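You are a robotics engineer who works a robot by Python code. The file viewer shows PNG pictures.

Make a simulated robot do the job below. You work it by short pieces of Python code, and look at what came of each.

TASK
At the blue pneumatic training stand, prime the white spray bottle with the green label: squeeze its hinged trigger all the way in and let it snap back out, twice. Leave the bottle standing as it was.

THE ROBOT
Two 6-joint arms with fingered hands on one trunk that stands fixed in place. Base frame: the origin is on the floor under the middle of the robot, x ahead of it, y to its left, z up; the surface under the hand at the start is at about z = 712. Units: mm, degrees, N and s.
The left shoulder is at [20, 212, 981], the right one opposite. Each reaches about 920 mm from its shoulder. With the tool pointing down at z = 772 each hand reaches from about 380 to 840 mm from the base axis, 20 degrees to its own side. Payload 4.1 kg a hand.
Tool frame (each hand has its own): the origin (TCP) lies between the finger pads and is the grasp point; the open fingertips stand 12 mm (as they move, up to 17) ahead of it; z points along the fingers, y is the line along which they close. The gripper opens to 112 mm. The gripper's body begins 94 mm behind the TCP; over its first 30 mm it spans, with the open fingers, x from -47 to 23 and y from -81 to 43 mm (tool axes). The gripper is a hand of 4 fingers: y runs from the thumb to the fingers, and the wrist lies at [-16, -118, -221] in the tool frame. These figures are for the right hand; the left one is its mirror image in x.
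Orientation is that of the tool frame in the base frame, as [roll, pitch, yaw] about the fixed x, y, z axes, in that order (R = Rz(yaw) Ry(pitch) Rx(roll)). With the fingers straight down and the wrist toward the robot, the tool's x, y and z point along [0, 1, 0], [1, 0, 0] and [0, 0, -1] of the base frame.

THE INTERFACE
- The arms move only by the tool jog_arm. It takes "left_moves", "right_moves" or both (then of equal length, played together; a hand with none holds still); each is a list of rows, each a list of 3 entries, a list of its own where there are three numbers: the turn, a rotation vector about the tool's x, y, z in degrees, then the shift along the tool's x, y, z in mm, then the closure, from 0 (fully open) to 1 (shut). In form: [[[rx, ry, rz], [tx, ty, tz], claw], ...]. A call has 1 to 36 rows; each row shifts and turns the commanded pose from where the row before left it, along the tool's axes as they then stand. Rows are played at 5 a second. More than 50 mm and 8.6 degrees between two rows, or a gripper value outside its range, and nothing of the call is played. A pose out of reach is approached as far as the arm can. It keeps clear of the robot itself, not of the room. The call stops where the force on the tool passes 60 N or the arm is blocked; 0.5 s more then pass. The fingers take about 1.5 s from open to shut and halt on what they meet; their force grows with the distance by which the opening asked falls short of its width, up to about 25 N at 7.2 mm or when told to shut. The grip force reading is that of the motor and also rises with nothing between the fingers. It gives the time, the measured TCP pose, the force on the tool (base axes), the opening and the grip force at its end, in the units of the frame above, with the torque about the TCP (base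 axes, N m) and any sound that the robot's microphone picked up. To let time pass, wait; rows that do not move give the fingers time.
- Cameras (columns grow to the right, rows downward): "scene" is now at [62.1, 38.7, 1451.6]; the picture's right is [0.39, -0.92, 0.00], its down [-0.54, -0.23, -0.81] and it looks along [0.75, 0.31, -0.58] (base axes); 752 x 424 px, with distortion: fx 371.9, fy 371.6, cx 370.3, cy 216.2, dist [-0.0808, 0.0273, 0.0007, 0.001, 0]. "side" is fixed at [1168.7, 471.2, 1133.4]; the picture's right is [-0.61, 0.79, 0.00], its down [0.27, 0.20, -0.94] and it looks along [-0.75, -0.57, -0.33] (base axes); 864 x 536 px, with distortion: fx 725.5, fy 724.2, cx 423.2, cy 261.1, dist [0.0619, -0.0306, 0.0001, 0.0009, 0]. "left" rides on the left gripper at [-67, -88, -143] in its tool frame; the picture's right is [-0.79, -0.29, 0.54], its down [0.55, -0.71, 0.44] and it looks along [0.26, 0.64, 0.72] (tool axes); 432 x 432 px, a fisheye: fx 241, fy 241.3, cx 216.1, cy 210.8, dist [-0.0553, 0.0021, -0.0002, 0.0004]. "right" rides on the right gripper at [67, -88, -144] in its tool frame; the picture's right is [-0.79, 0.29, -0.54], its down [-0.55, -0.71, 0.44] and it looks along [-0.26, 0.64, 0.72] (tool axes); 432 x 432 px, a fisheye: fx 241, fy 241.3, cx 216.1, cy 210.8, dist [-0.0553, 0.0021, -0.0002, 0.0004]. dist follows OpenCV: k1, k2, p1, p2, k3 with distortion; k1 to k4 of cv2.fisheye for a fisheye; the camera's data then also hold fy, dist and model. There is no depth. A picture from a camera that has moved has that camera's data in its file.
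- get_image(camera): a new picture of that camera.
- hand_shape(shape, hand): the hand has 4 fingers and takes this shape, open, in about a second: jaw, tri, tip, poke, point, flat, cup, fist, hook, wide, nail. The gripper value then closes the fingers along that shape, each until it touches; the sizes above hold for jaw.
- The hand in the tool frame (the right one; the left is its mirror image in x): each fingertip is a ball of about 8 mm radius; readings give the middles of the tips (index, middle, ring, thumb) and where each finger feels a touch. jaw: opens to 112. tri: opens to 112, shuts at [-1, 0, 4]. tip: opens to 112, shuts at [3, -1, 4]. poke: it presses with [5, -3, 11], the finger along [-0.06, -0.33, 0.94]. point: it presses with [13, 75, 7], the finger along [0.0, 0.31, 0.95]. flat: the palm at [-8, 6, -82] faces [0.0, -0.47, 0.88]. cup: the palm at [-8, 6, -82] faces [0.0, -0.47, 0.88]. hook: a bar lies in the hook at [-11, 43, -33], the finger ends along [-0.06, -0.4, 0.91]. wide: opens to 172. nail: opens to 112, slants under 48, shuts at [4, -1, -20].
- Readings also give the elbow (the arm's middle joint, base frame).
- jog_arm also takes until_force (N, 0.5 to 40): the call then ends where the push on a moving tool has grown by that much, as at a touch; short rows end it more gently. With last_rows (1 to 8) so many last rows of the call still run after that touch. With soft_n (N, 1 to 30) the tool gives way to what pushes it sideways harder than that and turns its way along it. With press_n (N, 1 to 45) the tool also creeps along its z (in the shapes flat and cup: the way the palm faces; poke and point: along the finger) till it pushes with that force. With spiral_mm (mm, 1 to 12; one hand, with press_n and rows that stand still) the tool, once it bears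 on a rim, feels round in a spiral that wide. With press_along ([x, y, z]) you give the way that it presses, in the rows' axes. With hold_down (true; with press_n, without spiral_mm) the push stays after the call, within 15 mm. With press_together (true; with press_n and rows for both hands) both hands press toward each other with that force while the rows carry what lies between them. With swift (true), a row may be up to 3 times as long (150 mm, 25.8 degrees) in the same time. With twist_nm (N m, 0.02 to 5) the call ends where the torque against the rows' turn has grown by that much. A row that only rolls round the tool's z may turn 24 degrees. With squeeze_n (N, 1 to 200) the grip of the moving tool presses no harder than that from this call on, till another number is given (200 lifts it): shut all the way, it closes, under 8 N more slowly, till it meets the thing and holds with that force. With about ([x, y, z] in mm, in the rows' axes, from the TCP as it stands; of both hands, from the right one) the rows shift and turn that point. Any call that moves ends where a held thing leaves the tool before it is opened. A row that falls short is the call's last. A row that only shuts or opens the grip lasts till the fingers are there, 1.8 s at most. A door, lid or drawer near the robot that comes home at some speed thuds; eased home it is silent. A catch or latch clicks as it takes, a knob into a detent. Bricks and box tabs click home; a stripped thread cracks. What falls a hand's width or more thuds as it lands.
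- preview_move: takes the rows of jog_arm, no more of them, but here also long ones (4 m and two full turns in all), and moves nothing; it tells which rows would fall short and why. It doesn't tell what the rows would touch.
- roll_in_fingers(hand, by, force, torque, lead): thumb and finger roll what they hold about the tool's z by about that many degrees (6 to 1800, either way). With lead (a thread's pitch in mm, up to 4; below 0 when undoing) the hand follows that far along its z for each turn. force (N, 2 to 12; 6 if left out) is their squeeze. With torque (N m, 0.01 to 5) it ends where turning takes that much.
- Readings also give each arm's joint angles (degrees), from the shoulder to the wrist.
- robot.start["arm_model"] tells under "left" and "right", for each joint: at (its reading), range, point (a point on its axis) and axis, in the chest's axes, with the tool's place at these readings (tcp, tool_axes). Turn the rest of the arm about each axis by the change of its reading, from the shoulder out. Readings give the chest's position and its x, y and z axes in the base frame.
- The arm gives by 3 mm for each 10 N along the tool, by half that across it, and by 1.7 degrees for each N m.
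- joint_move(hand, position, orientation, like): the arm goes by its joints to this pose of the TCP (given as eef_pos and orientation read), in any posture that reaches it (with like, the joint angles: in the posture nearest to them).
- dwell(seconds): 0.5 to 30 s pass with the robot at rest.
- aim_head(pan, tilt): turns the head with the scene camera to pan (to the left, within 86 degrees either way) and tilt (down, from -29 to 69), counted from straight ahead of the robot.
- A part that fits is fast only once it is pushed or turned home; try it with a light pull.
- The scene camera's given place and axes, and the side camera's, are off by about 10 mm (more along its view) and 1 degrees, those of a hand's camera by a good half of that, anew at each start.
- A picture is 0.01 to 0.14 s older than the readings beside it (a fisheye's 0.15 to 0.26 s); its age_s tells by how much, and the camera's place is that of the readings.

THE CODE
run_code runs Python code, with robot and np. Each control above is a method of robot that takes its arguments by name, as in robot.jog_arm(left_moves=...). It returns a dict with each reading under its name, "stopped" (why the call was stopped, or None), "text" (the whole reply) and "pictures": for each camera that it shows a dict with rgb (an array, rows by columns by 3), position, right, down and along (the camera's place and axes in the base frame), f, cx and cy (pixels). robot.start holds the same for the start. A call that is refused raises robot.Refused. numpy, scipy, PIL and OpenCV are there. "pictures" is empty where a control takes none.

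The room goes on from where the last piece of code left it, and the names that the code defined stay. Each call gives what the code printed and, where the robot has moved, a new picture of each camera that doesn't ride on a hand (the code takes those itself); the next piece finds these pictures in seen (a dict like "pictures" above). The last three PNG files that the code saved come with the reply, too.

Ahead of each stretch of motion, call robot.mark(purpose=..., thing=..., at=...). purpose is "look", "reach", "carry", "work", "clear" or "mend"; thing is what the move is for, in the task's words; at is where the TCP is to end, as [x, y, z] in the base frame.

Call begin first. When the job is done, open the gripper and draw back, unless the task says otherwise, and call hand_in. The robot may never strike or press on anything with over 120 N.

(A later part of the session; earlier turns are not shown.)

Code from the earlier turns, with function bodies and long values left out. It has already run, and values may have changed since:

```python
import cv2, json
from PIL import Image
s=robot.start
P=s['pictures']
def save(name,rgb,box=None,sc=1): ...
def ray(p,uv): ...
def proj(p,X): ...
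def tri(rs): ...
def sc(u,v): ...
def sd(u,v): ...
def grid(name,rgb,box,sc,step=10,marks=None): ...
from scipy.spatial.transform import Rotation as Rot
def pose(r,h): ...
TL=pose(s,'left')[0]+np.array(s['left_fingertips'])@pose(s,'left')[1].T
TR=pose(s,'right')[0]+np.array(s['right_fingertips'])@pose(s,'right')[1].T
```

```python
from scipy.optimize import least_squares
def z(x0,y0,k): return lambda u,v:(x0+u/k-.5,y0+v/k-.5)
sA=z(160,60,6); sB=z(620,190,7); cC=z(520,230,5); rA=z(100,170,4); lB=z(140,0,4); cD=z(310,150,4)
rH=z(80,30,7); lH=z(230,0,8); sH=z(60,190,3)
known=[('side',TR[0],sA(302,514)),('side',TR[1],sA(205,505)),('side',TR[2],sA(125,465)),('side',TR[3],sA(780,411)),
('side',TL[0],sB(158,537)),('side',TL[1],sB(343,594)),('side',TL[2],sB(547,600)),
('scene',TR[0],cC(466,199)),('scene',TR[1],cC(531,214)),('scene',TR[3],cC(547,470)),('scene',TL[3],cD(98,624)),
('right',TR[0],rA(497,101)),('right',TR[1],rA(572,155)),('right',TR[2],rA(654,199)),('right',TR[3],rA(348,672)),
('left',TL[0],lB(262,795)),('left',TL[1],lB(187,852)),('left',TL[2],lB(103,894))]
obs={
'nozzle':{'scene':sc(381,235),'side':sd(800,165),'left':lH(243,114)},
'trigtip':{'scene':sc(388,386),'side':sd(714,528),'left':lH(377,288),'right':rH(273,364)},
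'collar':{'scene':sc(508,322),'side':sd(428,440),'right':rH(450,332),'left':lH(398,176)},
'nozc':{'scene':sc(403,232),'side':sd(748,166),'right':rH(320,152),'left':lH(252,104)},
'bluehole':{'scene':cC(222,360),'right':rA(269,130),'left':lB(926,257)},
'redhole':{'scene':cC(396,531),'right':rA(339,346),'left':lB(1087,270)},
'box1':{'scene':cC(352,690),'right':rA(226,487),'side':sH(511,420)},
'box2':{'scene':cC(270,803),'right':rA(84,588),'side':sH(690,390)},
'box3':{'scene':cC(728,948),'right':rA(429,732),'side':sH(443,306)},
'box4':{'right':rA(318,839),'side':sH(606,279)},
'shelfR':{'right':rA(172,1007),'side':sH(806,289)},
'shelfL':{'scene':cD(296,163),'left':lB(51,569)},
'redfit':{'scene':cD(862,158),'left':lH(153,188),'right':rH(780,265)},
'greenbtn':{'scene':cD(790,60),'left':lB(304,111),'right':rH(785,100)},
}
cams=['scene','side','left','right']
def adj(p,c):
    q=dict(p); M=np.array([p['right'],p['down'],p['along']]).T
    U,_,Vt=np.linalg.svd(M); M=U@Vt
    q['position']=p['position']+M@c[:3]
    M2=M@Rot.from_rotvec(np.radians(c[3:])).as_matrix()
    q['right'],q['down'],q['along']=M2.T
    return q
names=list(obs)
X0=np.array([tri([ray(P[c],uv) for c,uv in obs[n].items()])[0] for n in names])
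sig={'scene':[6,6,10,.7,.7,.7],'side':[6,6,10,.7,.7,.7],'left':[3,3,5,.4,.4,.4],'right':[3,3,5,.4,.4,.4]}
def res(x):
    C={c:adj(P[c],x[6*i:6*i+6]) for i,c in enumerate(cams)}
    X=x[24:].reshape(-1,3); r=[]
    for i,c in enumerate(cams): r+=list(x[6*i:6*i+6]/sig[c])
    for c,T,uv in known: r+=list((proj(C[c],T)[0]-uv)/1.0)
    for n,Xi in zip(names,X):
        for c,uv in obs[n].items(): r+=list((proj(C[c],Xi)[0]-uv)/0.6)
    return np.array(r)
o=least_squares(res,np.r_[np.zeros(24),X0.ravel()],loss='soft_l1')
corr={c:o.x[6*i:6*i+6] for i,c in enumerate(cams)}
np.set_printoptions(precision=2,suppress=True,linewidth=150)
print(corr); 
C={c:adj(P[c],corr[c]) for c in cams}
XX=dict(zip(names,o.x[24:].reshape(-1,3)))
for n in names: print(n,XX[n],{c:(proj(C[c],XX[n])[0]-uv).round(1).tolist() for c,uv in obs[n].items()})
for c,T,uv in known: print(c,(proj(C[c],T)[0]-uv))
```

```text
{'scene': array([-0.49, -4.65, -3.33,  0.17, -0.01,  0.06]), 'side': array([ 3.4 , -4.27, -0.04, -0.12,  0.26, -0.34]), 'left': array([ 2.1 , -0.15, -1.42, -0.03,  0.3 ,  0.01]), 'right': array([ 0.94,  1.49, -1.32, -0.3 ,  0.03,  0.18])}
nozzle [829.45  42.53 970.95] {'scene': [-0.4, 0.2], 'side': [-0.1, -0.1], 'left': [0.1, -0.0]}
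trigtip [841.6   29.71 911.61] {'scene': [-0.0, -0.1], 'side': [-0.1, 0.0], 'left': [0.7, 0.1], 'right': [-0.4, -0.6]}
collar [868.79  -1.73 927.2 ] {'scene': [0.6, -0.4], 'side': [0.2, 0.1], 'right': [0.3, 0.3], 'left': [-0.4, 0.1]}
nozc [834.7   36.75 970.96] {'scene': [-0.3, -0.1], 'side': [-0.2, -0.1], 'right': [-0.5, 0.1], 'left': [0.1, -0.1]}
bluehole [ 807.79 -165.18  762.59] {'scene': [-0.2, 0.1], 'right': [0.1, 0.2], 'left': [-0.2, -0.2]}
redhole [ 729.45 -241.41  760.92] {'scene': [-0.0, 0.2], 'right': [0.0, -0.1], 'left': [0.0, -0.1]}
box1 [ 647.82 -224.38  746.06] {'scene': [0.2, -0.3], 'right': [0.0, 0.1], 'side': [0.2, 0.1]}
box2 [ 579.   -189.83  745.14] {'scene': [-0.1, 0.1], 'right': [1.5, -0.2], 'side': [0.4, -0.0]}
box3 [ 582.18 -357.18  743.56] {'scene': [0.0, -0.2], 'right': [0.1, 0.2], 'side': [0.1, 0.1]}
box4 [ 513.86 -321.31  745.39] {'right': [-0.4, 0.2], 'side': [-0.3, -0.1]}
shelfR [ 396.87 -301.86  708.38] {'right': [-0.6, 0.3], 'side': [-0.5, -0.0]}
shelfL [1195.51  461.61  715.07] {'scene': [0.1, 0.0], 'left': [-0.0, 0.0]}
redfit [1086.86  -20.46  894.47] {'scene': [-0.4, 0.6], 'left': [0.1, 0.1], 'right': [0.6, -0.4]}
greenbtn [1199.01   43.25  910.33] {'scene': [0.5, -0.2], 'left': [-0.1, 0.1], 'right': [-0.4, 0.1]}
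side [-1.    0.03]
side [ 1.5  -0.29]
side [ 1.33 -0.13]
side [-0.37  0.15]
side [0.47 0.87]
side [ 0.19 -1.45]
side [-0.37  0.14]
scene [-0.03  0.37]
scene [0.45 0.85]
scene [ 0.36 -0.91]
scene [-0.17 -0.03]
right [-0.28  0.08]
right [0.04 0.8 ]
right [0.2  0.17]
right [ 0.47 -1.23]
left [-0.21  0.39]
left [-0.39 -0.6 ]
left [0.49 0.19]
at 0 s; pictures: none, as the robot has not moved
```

```python
A0=np.array([868.8,-1.7,0]); n=np.array([-0.66,0.751,0]); n/=np.linalg.norm(n); w=np.array([n[1],-n[0],0]); up=np.array([0,0,1.])
print(n,w)
def B(a,b,zz): return A0+a*n+b*w+zz*up
def rect(name,p,b=0,a0=-70,a1=90,z0=830,z1=1000,k=6):
    aa,zz=np.meshgrid(np.arange(a0,a1,1/k),np.arange(z1,z0,-1/k))
    X=A0+aa[...,None]*n+b*w+zz[...,None]*up
    uv=proj(p,X.reshape(-1,3)).reshape(aa.shape+(2,)).astype(np.float32)
    im=cv2.remap(p['rgb'],uv[...,0],uv[...,1],cv2.INTER_CUBIC)
    ov=im.copy()
    for a in range(a0,a1,10):
        cv2.line(ov,((a-a0)*k,0),((a-a0)*k,im.shape[0]),(255,0,0),1)
    for q in range(z0,z1,10):
        cv2.line(ov,(0,(z1-q)*k),(im.shape[1],(z1-q)*k),(255,0,0),1)
    im=cv2.addWeighted(im,.75,ov,.25,0)
    for a in range(a0,a1,10): cv2.putText(im,str(a),((a-a0)*k-8,12),0,0.4,(255,0,0),1)
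    for q in range(z0,z1,10): cv2.putText(im,str(q),(0,(z1-q)*k+4),0,0.4,(255,0,0),1)
    Image.fromarray(im).save(name)
rect('a.png',C['side']); rect('b.png',C['right'])
for k_,X in XX.items(): print(k_,(X-A0)@n,(X-A0)@w,X[2])
# panel lower edge
def onz(p,uv,zz):
    o,d=ray(p,uv); return o+d*(zz-o[2])/d[2]
for uv in [(1300/2,640/2),(1500/2,780/2)]:
    print(onz(C['scene'],uv,760))
```

```text
[-0.66  0.75  0.  ] [0.75 0.66 0.  ]
nozzle 59.19761474280158 -0.36115528469702385 970.9516694848892
trigtip 41.5465031266101 0.3046609090525345 911.6058744912448
collar -0.01768377517618071 -0.031209221781393532 927.2000427235275
nozc 51.38852042234555 -0.2354388456360204 970.9564724437051
bluehole -82.51975412309739 -153.74501277641914 762.5858606662091
redhole -88.0683518324177 -262.9086865578229 760.9183360112008
box1 -21.394394492380886 -312.98753589270643 746.0592254208264
box2 49.986981105698696 -341.87204933279463 745.1353331379471
box3 -77.8129751665931 -449.9574828693572 743.5557265002857
box4 -5.765150388682496 -477.59774305798663 745.3879764985721
shelfR 86.07253621285966 -552.6373340874723 708.3808626444195
shelfL 132.343488503563 551.2538409019105 715.0696291991476
redfit -158.03833683441934 151.4084435226121 894.4731990705969
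greenbtn -184.22061746118584 277.7057561089293 910.3289253711943
[ 826.28 -362.79  760.  ]
[ 701.33 -521.39  760.  ]
at 0 s; pictures: a.png, b.png
```

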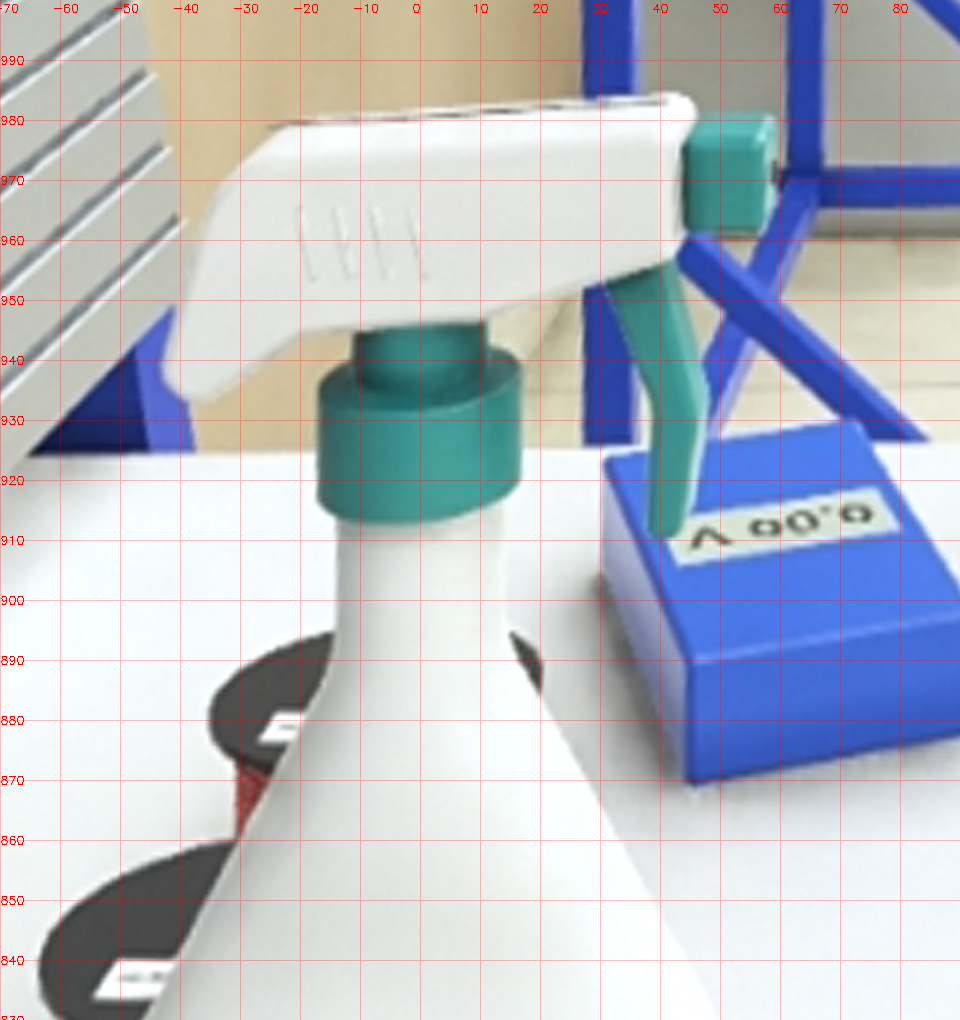

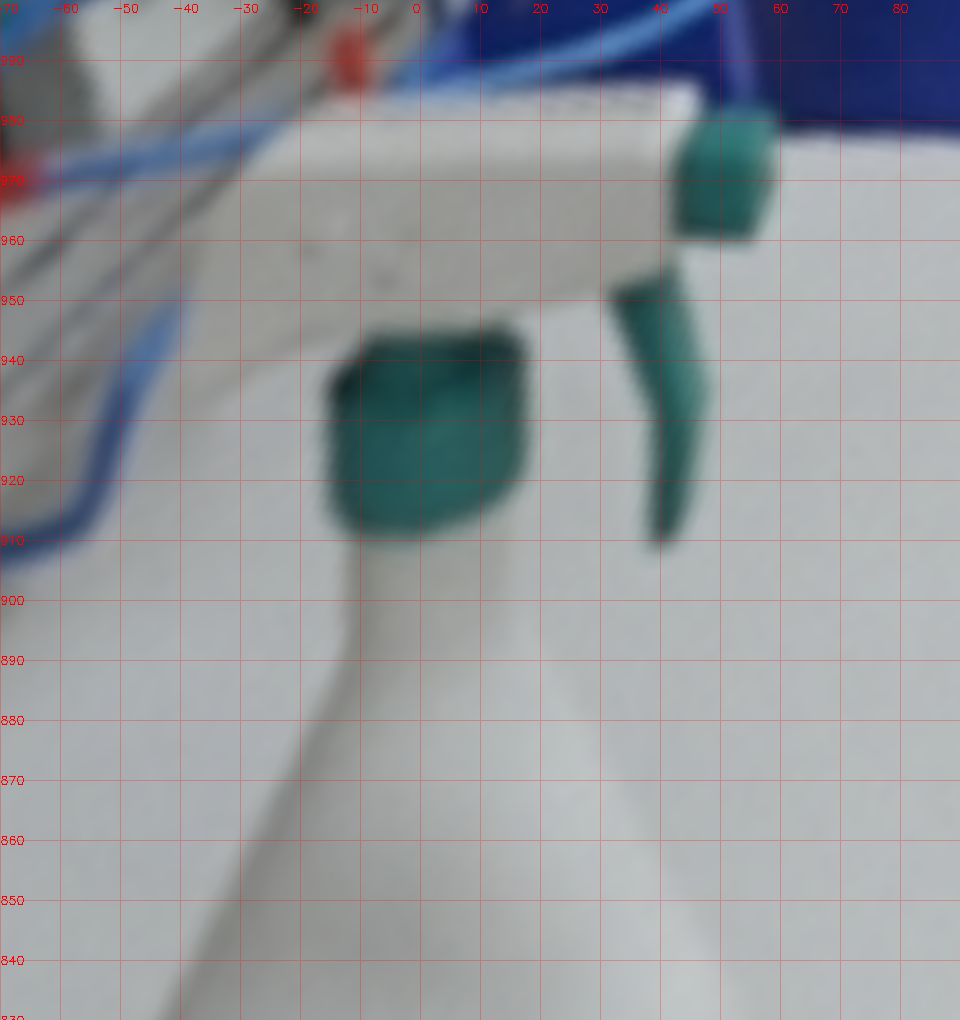

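```python
def Rg(th):
    th=np.radians(th)
    y=-n*np.cos(th)-up*np.sin(th); zz=w; x=np.cross(y,zz)
    return np.array([x,y,zz]).T
def rows_from(t0,R0,poses):
    rows=[]
    for t,R,c in poses:
        rv=np.degrees(Rot.from_matrix(R0.T@R).as_rotvec()); d=R0.T@(t-t0)
        rows.append([rv.tolist(),d.tolist(),float(c)]); t0,R0=t,R
    return rows
def sm(u): return u*u*(3-2*u)
t0,R0=pose(s,'right')
R1=Rg(3)
pre=B(15,-50,919)
def path(t0,R0,t1,R1,c0,c1,N,ctrl):
    rv=Rot.from_matrix(R0.T@R1).as_rotvec(); out=[]
    for i in range(1,N+1):
        u=sm(i/N); v=sm(min(1,i/(N-2)))
        t=(1-u)**2*t0+2*u*(1-u)*ctrl+u*u*t1
        out.append((t,R0@Rot.from_rotvec(rv*v).as_matrix(),c0+(c1-c0)*u))
    return out
ps=path(t0,R0,pre,R1,0,0.3,22,B(15,-150,925))
rows=rows_from(t0,R0,ps+[(B(15,-6,919),R1,.3),(B(3,-6,919),R1,.3)])
print(np.max([np.linalg.norm(r[0]) for r in rows]),np.max([np.linalg.norm(r[1]) for r in rows]))
r=robot.preview_move(right_moves=rows); print(r['text']); print(r.keys())
print(pre,(t0-A0)@n,(t0-A0)@w)
```

```text
7.543421414035141 44.00000000000005
right hand would fall short: row 8, 9, 10, 11, 12, 13, 14, 15, 16, 17, 18, 19, 20, 23 (row 8: joint 6 at its end (1 is at the shoulder); short by 7.0 mm and 3.0 degrees; another posture of the arm reaches the last pose)
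right fingertips at the last pose, as now bent (base frame): [[908.0, -48.0, 929.0], [908.0, -48.0, 906.0], [904.0, -49.0, 883.0], [822.0, 46.0, 924.0]]
dict_keys(['stopped', 'text', 'right hand would fall short', 'right fingertips at the last pose, as now bent (base frame)', 'pictures'])
[821.34 -23.44 919.  ] 17.909973396174305 -316.68388473831175
at 0 s; pictures: scene, side
```

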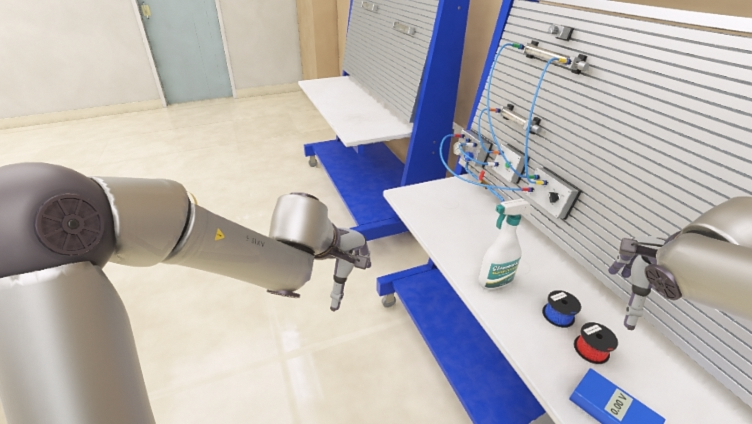

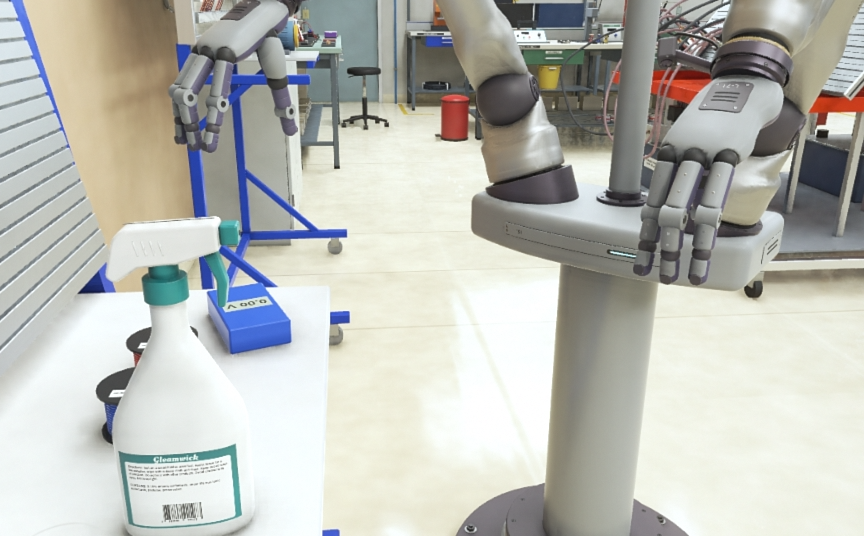

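```python
am=s['arm_model']['right']; ch=np.array(s['chest position'])
idx=[0,1,3,4,5,6]
q0=np.array(am['at'])[idx]; lim=np.array(am['range'])[idx]
pt=np.array(am['point'])[idx]+ch; ax=np.array(am['axis'])[idx]; ax/=np.linalg.norm(ax,axis=1)[:,None]
def fk(q,full=False):
    R=np.eye(3);t=np.zeros(3);ps=[]
    for i in range(6):
        ps.append(R@pt[i]+t)
        Ri=Rot.from_rotvec(ax[i]*np.radians(q[i]-q0[i])).as_matrix()
        t=R@(pt[i]-Ri@pt[i])+t;R=R@Ri
    T=R@t0s+t; RR=R@R0s
    return (T,RR,np.array(ps)) if full else (T,RR)
t0s,R0s=pose(s,'right')
def ik(t,R,qi,bounds=True):
    def f(q):
        T,RR=fk(q); return np.r_[T-t,200*Rot.from_matrix(R.T@RR).as_rotvec()]
    o=least_squares(f,qi,bounds=(lim[:,0],lim[:,1]) if bounds else (-np.inf,np.inf))
    return o.x,np.linalg.norm(o.fun)
rng=np.random.default_rng(0)
def allik(t,R,N=40):
    out=[]
    for i in range(N):
        q,e=ik(t,R,rng.uniform(lim[:,0],lim[:,1]))
        if e<.5 and not any(np.abs(q-o).max()<1 for o in out): out.append(q)
    return out
for q in allik(B(15,-6,919),R1): print(q,fk(q,True)[2][[2,4,5]].round().tolist())
q=q0.copy()
for t,R,c in ps:
    q,e=ik(t,R,q,False); print(q,round(e,1))
```

```text
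[-17.49  78.09  49.81  23.63 -37.06  53.82] [[374.0, -121.0, 1057.0], [609.0, -52.0, 909.0], [679.0, -47.0, 906.0]]
[-13.68  28.18  96.94 -52.36  30.62  47.89] 0.0
[-13.26  28.47  97.3  -53.06  28.77  50.17] 0.0
[-12.54  28.93  97.98 -54.73  25.78  54.28] 0.0
[-11.46  29.56  99.12 -58.45  21.65  61.09] 0.0
[ -9.72  30.35 100.92 -67.06  16.42  73.09] 0.0
[ -6.31  31.39 103.02 -88.31  10.44  97.08] 0.0
[  -0.86   33.36  101.23 -128.45    5.1   138.74] 0.0
[   2.06   36.55   91.6  -179.04   -0.12  193.09] 2.6
[   1.45   39.17   87.32 -205.81    2.85  226.47] 5.5
[   1.3    42.17   83.65 -221.49    6.49  248.51] 0.0
[   2.4    45.11   87.32 -203.94   16.79  236.33] 0.0
[   2.29   48.43   87.95 -198.62   24.58  237.  ] 0.0
[   1.82   51.93   87.56 -194.91   31.42  239.33] 0.0
[   1.11   55.47   86.38 -191.76   37.29  242.12] 0.0
[   0.24   58.9    84.59 -188.91   42.1   244.93] 0.0
[  -0.69   62.08   82.37 -186.31   45.83  247.5 ] 0.0
[  -1.6    64.88   79.94 -184.02   48.49  249.65] 0.0
[  -2.4    67.19   77.53 -182.14   50.12  251.23] 0.0
[  -3.03   68.91   75.39 -180.8    50.78  252.16] 0.0
[  -3.41   69.92   73.74 -180.1    50.53  252.35] 0.0
[  -3.61   70.41   72.7  -179.85   49.98  252.2 ] 0.0
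[  -3.68   70.58   72.34 -179.76   49.78  252.15] 0.0
at 0 s; pictures: none, as the robot has not moved
```

```python
qg=allik(B(15,-6,919),R1)[0]
def loc(X): X=np.atleast_2d(X)-A0; return np.c_[X@n,X@w,X[:,2]]
pre=B(15,-60,919)
qp,e=ik(pre,R1,qg); print(qp,e)
N=20; ps=[]
tips0=np.array(s['right_fingertips'])
for i in range(1,N+1):
    u=sm(i/N); q=q0+(qp-q0)*u
    T,R,J=fk(q,True); ps.append((T,R,0.3*u))
    print(q.round(),loc(T).round(),loc(T+tips0@R.T)[[0,2,3]].round().tolist(),loc(J[4]).round())
rows=rows_from(t0s,R0s,ps)
print(np.max([np.linalg.norm(r[0]) for r in rows]),np.max([np.linalg.norm(r[1]) for r in rows]))
r=robot.preview_move(right_moves=rows); print(r['text']); print(pre+tips0@R1.T)
```

```text
[-15.73  69.61  71.18  16.34 -48.77  62.03] 6.887211568354612e-13
[-14.  28.  97. -52.  31.  47.] [[  19. -313.  991.]] [[-13.0, -258.0, 988.0], [-48.0, -287.0, 991.0], [62.0, -361.0, 989.0]] [[  83. -415. 1213.]]
[-14.  29.  96. -50.  29.  48.] [[  24. -303.  988.]] [[-9.0, -247.0, 985.0], [-44.0, -277.0, 987.0], [66.0, -350.0, 985.0]] [[  82. -411. 1208.]]
[-14.  31.  95. -48.  26.  48.] [[  31. -286.  982.]] [[-2.0, -231.0, 981.0], [-37.0, -261.0, 980.0], [74.0, -334.0, 979.0]] [[  81. -404. 1199.]]
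[-14.  32.  94. -45.  23.  49.] [[  40. -265.  976.]] [[6.0, -210.0, 977.0], [-28.0, -240.0, 972.0], [83.0, -312.0, 973.0]] [[  79. -396. 1188.]]
[-14.  35.  93. -41.  19.  49.] [[  49. -240.  971.]] [[15.0, -186.0, 973.0], [-18.0, -215.0, 964.0], [93.0, -286.0, 966.0]] [[  78. -387. 1174.]]
[-14.  37.  91. -37.  14.  50.] [[  59. -213.  966.]] [[24.0, -160.0, 970.0], [-9.0, -189.0, 956.0], [104.0, -258.0, 960.0]] [[  77. -376. 1157.]]
[-14.  40.  90. -33.   9.  51.] [[  68. -185.  962.]] [[30.0, -133.0, 969.0], [0.0, -162.0, 950.0], [114.0, -228.0, 956.0]] [[  77. -365. 1138.]]
[-14.  43.  88. -28.   3.  52.] [[  74. -157.  959.]] [[34.0, -108.0, 969.0], [7.0, -135.0, 944.0], [123.0, -198.0, 952.0]] [[  78. -354. 1117.]]
[-15.  46.  86. -23.  -3.  53.] [[  78. -131.  958.]] [[35.0, -84.0, 969.0], [10.0, -111.0, 940.0], [129.0, -169.0, 951.0]] [[  80. -342. 1095.]]
[-15.  49.  84. -18.  -9.  55.] [[  78. -108.  956.]] [[32.0, -65.0, 969.0], [11.0, -89.0, 936.0], [132.0, -142.0, 950.0]] [[  84. -332. 1072.]]
[-15.  52.  82. -13. -15.  56.] [[ 75. -88. 955.]] [[25.0, -49.0, 969.0], [8.0, -71.0, 932.0], [131.0, -118.0, 949.0]] [[  88. -322. 1048.]]
[-15.  55.  80.  -8. -21.  57.] [[ 69. -73. 953.]] [[16.0, -39.0, 967.0], [3.0, -58.0, 927.0], [127.0, -98.0, 948.0]] [[  93. -313. 1024.]]
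[-15.  58.  78.  -3. -26.  58.] [[ 61. -62. 950.]] [[5.0, -33.0, 963.0], [-5.0, -50.0, 922.0], [121.0, -82.0, 946.0]] [[ 100. -305. 1001.]]
[-15.  61.  77.   2. -31.  59.] [[ 51. -55. 945.]] [[-7.0, -32.0, 958.0], [-14.0, -46.0, 915.0], [113.0, -71.0, 943.0]] [[ 106. -299.  980.]]
[-15.  63.  75.   6. -36.  60.] [[ 42. -53. 940.]] [[-19.0, -34.0, 952.0], [-23.0, -46.0, 908.0], [105.0, -63.0, 939.0]] [[ 113. -294.  960.]]
[-16.  65.  74.   9. -40.  60.] [[ 33. -53. 934.]] [[-29.0, -39.0, 945.0], [-31.0, -48.0, 900.0], [96.0, -59.0, 934.0]] [[ 119. -289.  943.]]
[-16.  67.  73.  12. -44.  61.] [[ 25. -55. 928.]] [[-37.0, -45.0, 939.0], [-38.0, -52.0, 893.0], [89.0, -58.0, 930.0]] [[ 125. -286.  929.]]
[-16.  68.  72.  14. -47.  62.] [[ 20. -57. 923.]] [[-44.0, -51.0, 933.0], [-43.0, -56.0, 887.0], [84.0, -57.0, 926.0]] [[ 130. -284.  918.]]
[-16.  69.  71.  16. -48.  62.] [[ 16. -59. 920.]] [[-47.0, -55.0, 929.0], [-46.0, -59.0, 883.0], [80.0, -58.0, 923.0]] [[ 133. -283.  911.]]
[-16.  70.  71.  16. -49.  62.] [[ 15. -60. 919.]] [[-49.0, -56.0, 928.0], [-47.0, -60.0, 882.0], [79.0, -58.0, 922.0]] [[ 134. -282.  909.]]
7.876533653650972 29.641666074784894
right hand would fall short: row 16, 17, 18 (row 16: joint 4 at its end (1 is at the shoulder); short by 4.0 mm and 3.0 degrees; another posture of the arm reaches the last pose)
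right fingertips at the last pose, as now bent (base frame): [[860.0, -74.0, 929.0], [860.0, -74.0, 906.0], [856.0, -76.0, 883.0], [774.0, 20.0, 923.0]]
[[858.55 -75.47 927.78]
 [858.61 -74.33 904.49]
 [854.77 -76.93 881.99]
 [773.28  19.28 922.34]]
at 0 s; pictures: scene, side
```

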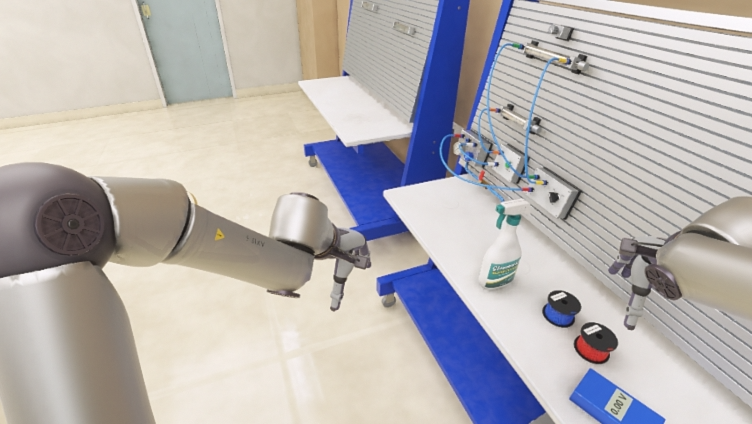

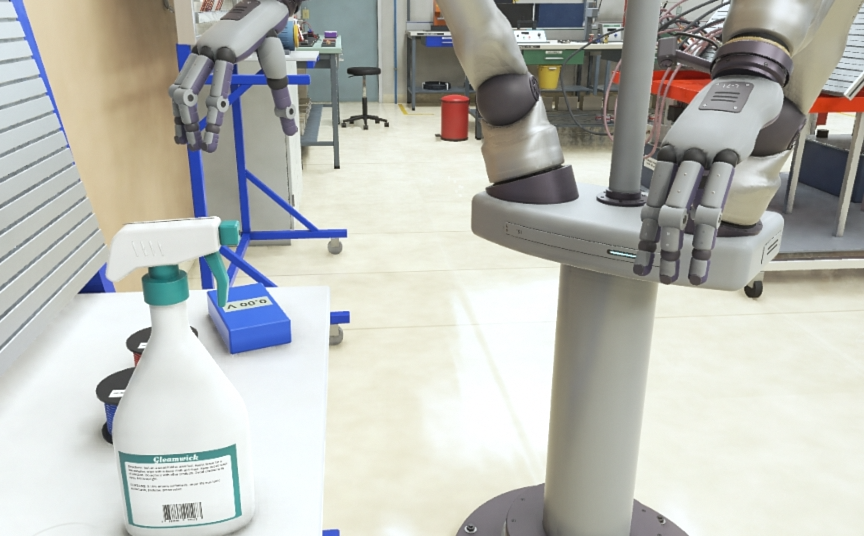

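```python
pre=B(15,-85,919)
qp,e=ik(pre,R1,qg); print(qp,e)
mb=max(loc(fk(q0+(qp-q0)*u)[0]+tips0@fk(q0+(qp-q0)*u)[1].T)[:,1].max() for u in np.linspace(0,1,40)); print('nearest tip b',mb)
robot.mark(purpose='reach',thing='trigger of the white spray bottle',at=B(15,-6,919).round(1).tolist())
r=robot.hand_shape(shape='tri',hand='right'); print(r['right_fingertips'],r['right_grip_width'])
ori=Rot.from_matrix(R1).as_euler('xyz',degrees=True); print(ori)
like=[qp[0],qp[1],0,qp[2],qp[3],qp[4],qp[5]]
r=robot.joint_move(hand='right',position=pre.tolist(),orientation=ori.tolist(),like=[float(x) for x in like])
print(r['text'])
pr=robot.get_image(camera='right')['pictures']['right']
save('a.png',pr['rgb'],None,2)
```

```text
[-14.74  66.53  78.95  14.09 -53.13  64.35] 6.847907550330341e-13
nearest tip b -50.52823798999361
[[12.1, 63.1, 3.6], [-11.2, 63.5, 4.4], [-26.9, -19.8, -38.2], [0.0, -63.9, 2.1]] 111.6
[-90.   -87.   -48.69]
clock: 3.4
left_eef_pos: [523.2, 279.9, 928.3]
left_orientation: [-180.0, 0.0, 90.0]
left_wrist_force: [-0.2, 0.4, 0.7]
left_ft_torque: [-0.01, -0.02, -0.03]
left_grip_width: 111.9
left_grip_force: 0.0
left_shape: jaw
left_fingertips: [[-11.6, 62.8, 3.6], [10.9, 63.3, 3.5], [33.9, 63.8, 0.1], [0.0, -63.8, 2.2]]
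left_joint angles: [4.1, 15.7, 0.0, 126.2, -96.1, 13.4, 80.6]
left_elbow: [157.2, 339.9, 1306.1]
right_eef_pos: [795.5, -46.3, 919.9]
right_orientation: [-93.9, -87.2, -44.5]
right_wrist_force: [0.3, 0.2, -0.3]
right_ft_torque: [0.03, 0.03, 0.01]
right_grip_width: 111.6
right_grip_force: 0.1
right_shape: tri
right_fingertips: [[12.1, 63.1, 3.6], [-11.2, 63.5, 4.4], [-27.4, -20.6, -44.9], [0.0, -63.9, 2.1]]
right_joint angles: [-14.7, 66.5, 0.0, 79.0, 14.0, -52.9, 64.3]
right_elbow: [364.7, -165.6, 1122.1]
chest position: [-0.4, -0.2, 980.3]
chest axes: [[1.0, 0.0, 0.0], [0.0, 1.0, 0.0], [0.0, 0.0, 1.0]]
head pan, tilt: [22.8, 35.7]
at 3 s; pictures: scene, side, a.png
```

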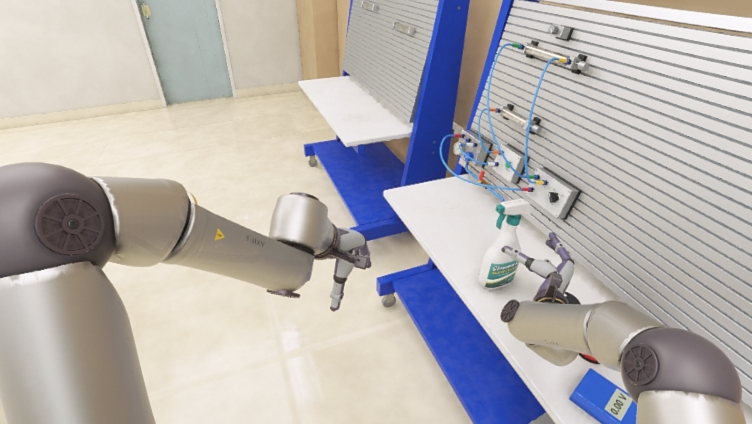

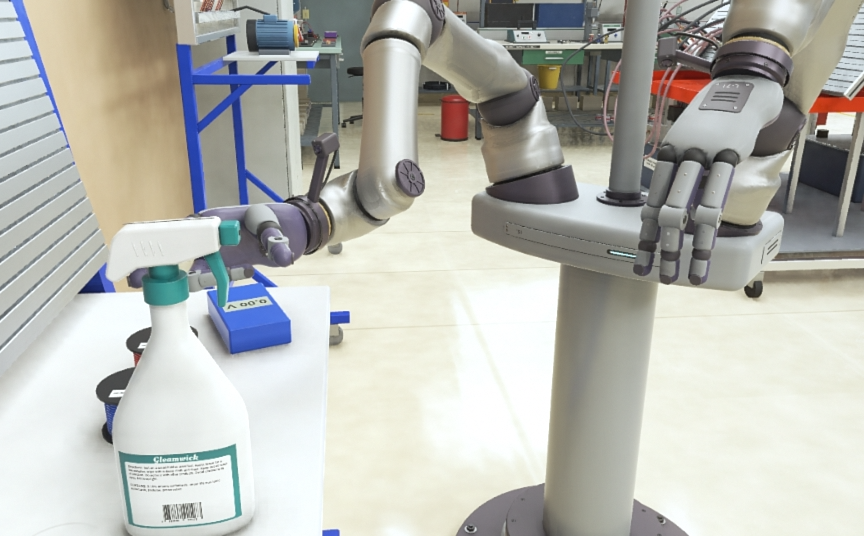

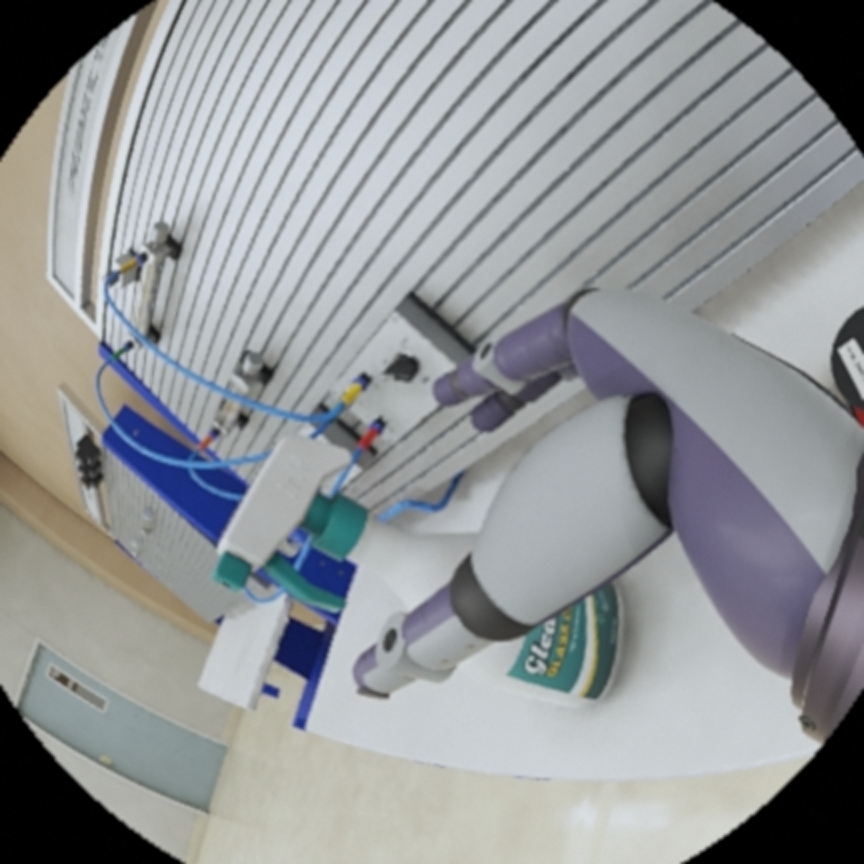

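```python
cr=adj(pr,corr['right'])
rect('a.png',cr)
t,R=pose(r,'right'); T=t+np.array(r['right_fingertips'])@R.T; print(loc(t),loc(T))
grid('b.png',pr['rgb'],(95,200,215,320),8,10,proj(cr,np.array([XX[k] for k in('nozzle','trigtip','collar','nozc')])))
grid('c.png',seen['side']['rgb'],(100,190,320,320),5,10,proj(C['side'],T))
```

```text
[[ 14.89 -84.5  919.9 ]] [[ -48.71  -80.54  928.9 ]
 [ -47.97  -79.83  905.6 ]
 [  36.57 -129.6   893.69]
 [  78.72  -82.72  923.01]]
at 3 s; pictures: a.png, b.png, c.png
```

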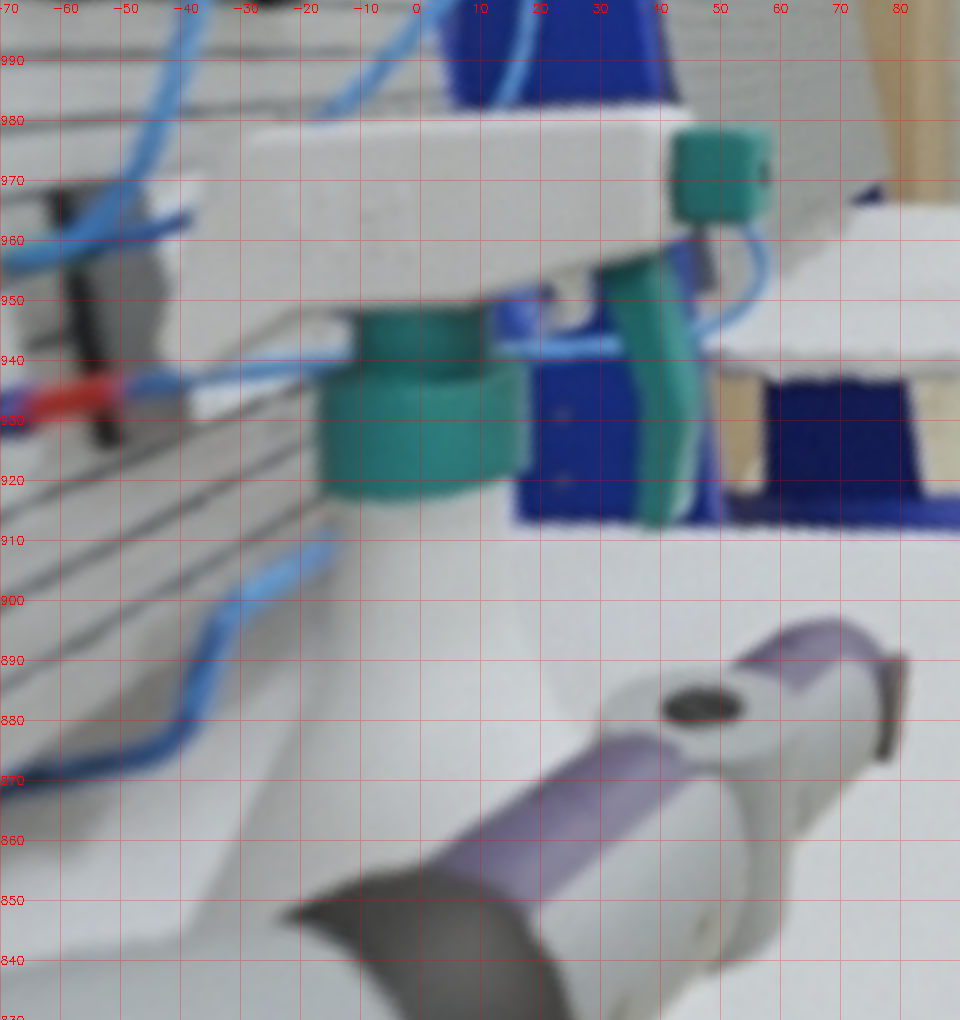

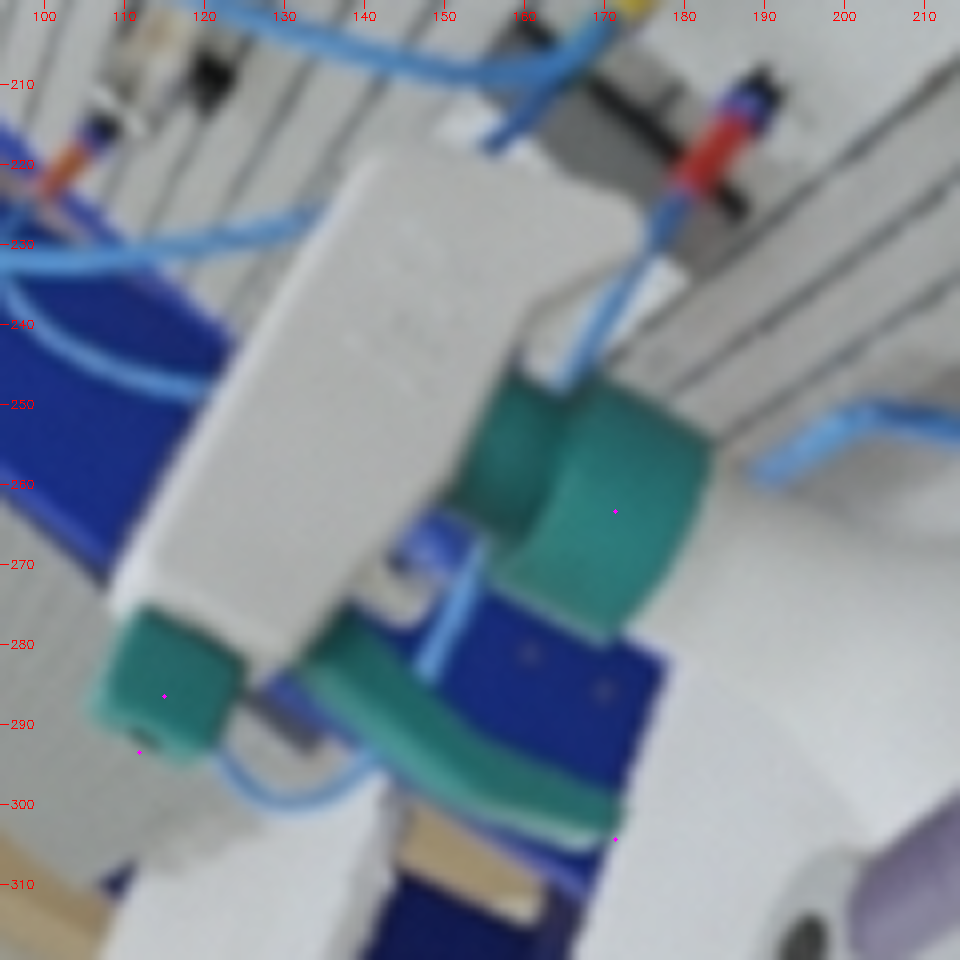

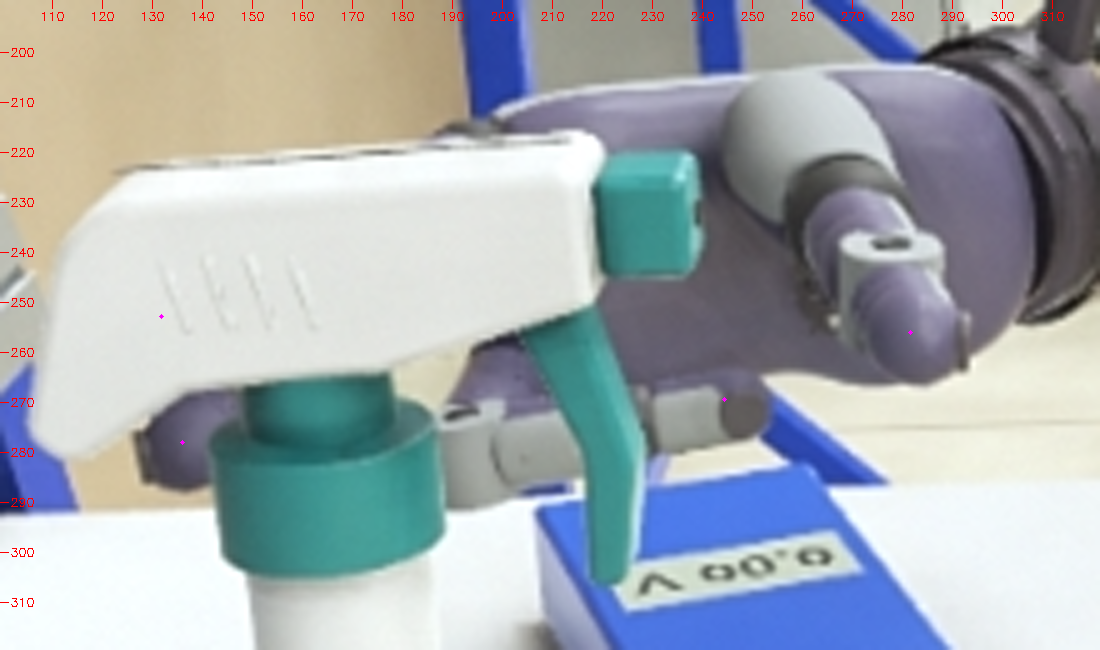

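```python
def show(r):
    t,R=pose(r,'right'); T=t+np.array(r['right_fingertips'])@R.T
    print('clock',r['clock'],'tcp',loc(t)[0],'w',r['right_grip_width'],'gf',r['right_grip_force'],'F',r['right_wrist_force'],'M',r['right_ft_torque'],'stop',r['stopped'])
    print(' tips',loc(T).round(1).tolist())
    print(' ',{k:v for k,v in r.items() if ('touch' in k or 'sound' in k or 'feel' in k)})
    return t,R,T
t,R=pose(r,'right'); R2=Rg(4)
tg=B(14.5,-34,918.5)
rv=Rot.from_matrix(R.T@R2).as_rotvec()
N=6
ps=[(t+(tg-t)*sm(i/N),R@Rot.from_rotvec(rv*sm(i/N)).as_matrix(),0.345*min(1,i/4)) for i in range(1,N+1)]
r=robot.jog_arm(right_moves=rows_from(t,R,ps))
t,R,T=show(r)
pr=robot.get_image(camera='right')['pictures']['right']; cr=adj(pr,corr['right'])
grid('a.png',pr['rgb'],(90,170,290,370),5,10,proj(cr,T))
ps_=robot.get_image(camera='side')['pictures']['side']
grid('b.png',ps_['rgb'],(100,200,300,340),5,10,proj(C['side'],T))
```

```text
clock 5.0 tcp [ 14.82 -33.83 916.8 ] w 70.8 gf 0.1 F [0.8, 0.4, -0.2] M [0.05, -0.05, -0.03] stop None
 tips [[-29.6, -28.6, 923.5], [-27.6, -30.0, 902.1], [37.7, -79.8, 890.7], [58.0, -30.6, 920.0]]
  {}
at 5 s; pictures: scene, side, a.png, b.png
```

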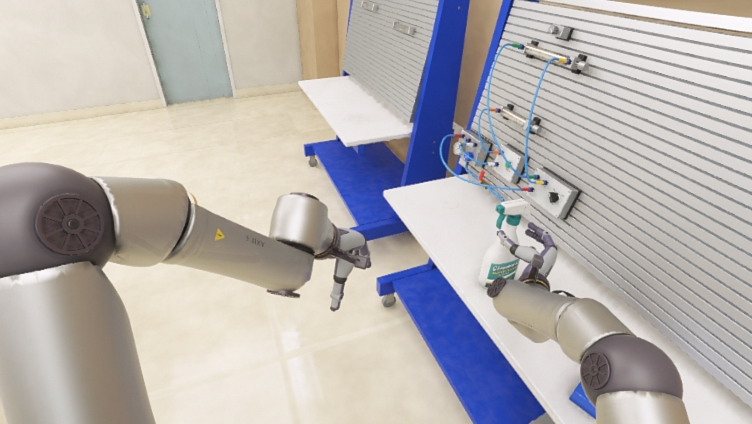

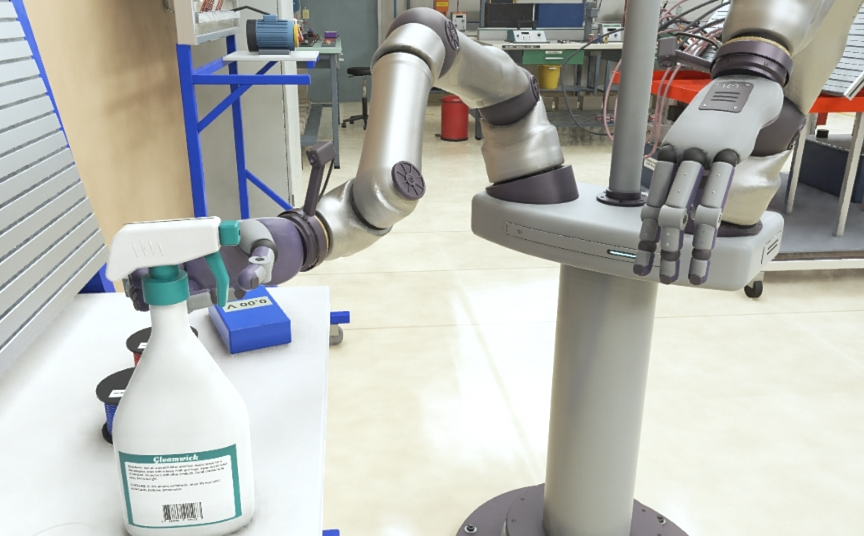

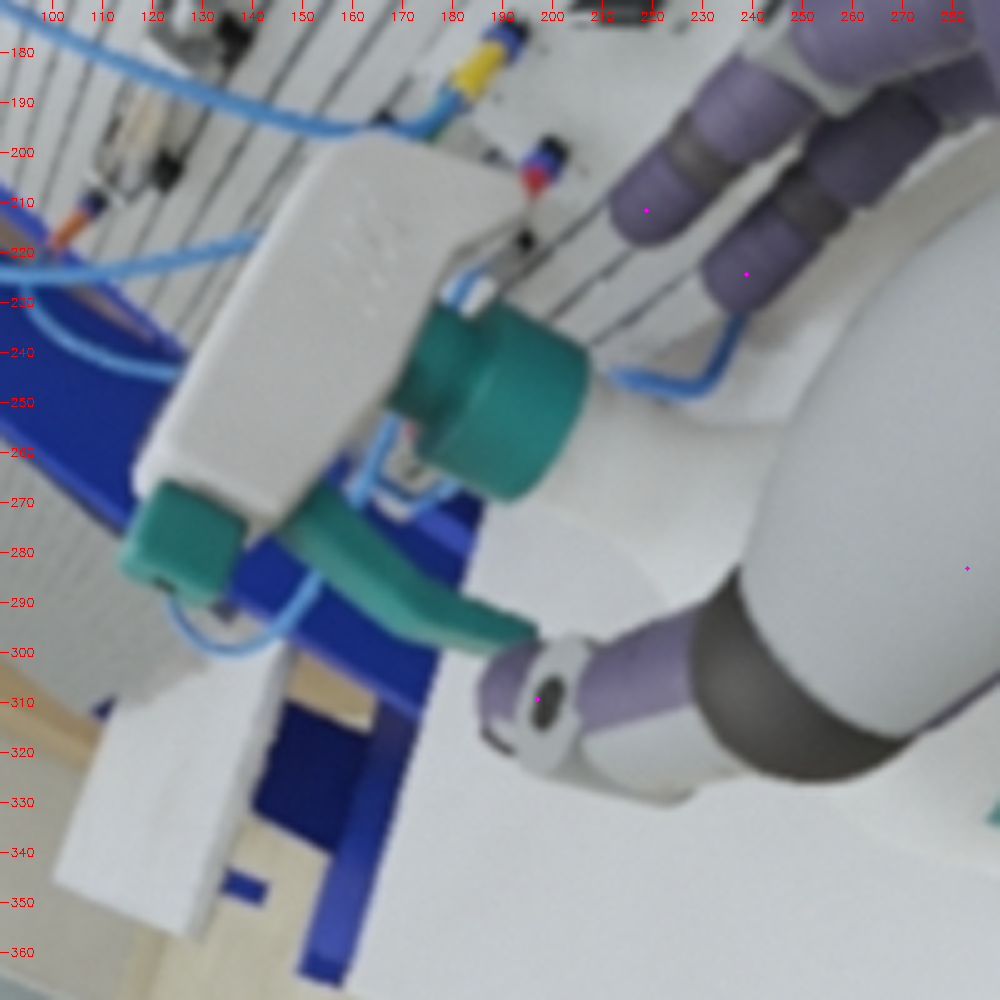

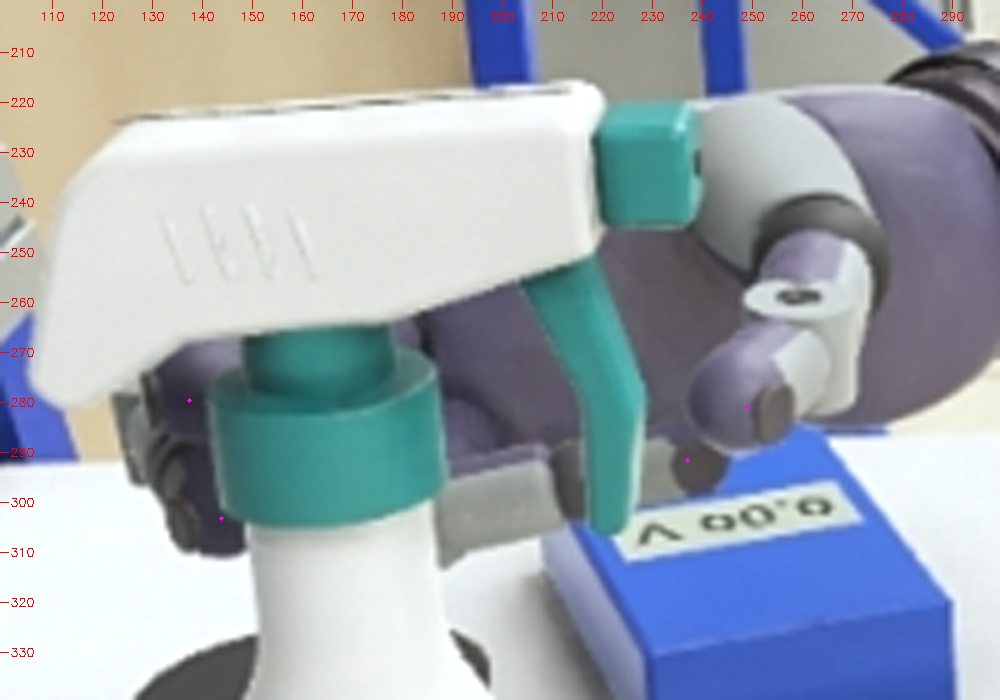

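```python
d=31.0*w+1.5*up-0.5*n
N=4
ps=[(t+d*sm(i/N),R,0.345) for i in range(1,N+1)]
r=robot.jog_arm(right_moves=rows_from(t,R,ps))
t,R,T=show(r)
def look():
    global pr,cr,ps_
    pr=robot.get_image(camera='right')['pictures']['right']; cr=adj(pr,corr['right'])
    grid('a.png',pr['rgb'],(110,150,290,350),5,10,proj(cr,T))
    ps_=robot.get_image(camera='side')['pictures']['side']
    cs=dict(C['side']); cs['rgb']=ps_['rgb']
    rect('b.png',cs,z0=870)
look(); print(r['text'])
```

```text
clock 6.2 tcp [ 13.9   -2.03 919.  ] w 73.7 gf 0.0 F [0.5, -0.1, 0.7] M [0.01, -0.01, 0.01] stop None
 tips [[-31.0, 3.3, 925.7], [-29.8, 1.0, 905.6], [37.8, -47.0, 893.4], [58.5, 1.0, 922.4]]
  {}
clock: 6.2
left_eef_pos: [523.3, 279.9, 928.3]
left_orientation: [-180.0, 0.0, 90.0]
left_wrist_force: [-0.7, 0.0, -0.5]
left_ft_torque: [-0.02, 0.01, -0.02]
left_grip_width: 111.9
left_grip_force: 0.0
left_shape: jaw
left_fingertips: [[-11.6, 62.8, 3.6], [10.9, 63.3, 3.5], [33.9, 63.8, 0.1], [0.0, -63.8, 2.2]]
left_joint angles: [4.1, 15.7, 0.0, 126.2, -96.1, 13.4, 80.6]
left_elbow: [157.2, 339.9, 1306.1]
right_eef_pos: [858.1, 7.4, 919.0]
right_orientation: [-86.4, -85.7, -52.4]
right_wrist_force: [0.5, -0.1, 0.7]
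right_ft_torque: [0.01, -0.01, 0.01]
right_grip_width: 73.7
right_grip_force: 0.0
right_shape: tri
right_fingertips: [[10.0, 44.3, 5.5], [-10.1, 44.6, 3.1], [-27.1, -21.8, -45.1], [0.0, -44.7, 3.0]]
right_joint angles: [-17.7, 78.7, 0.0, 47.7, 25.6, -35.4, 53.2]
right_elbow: [374.5, -117.7, 1055.1]
right joints allow a turn about the tool's z of: [20.0, -50.0]
chest position: [-0.4, -0.2, 980.3]
chest axes: [[1.0, 0.0, 0.0], [0.0, 1.0, 0.0], [0.0, 0.0, 1.0]]
head pan, tilt: [22.8, 35.7]
at 6 s; pictures: scene, side, a.png, b.png
```

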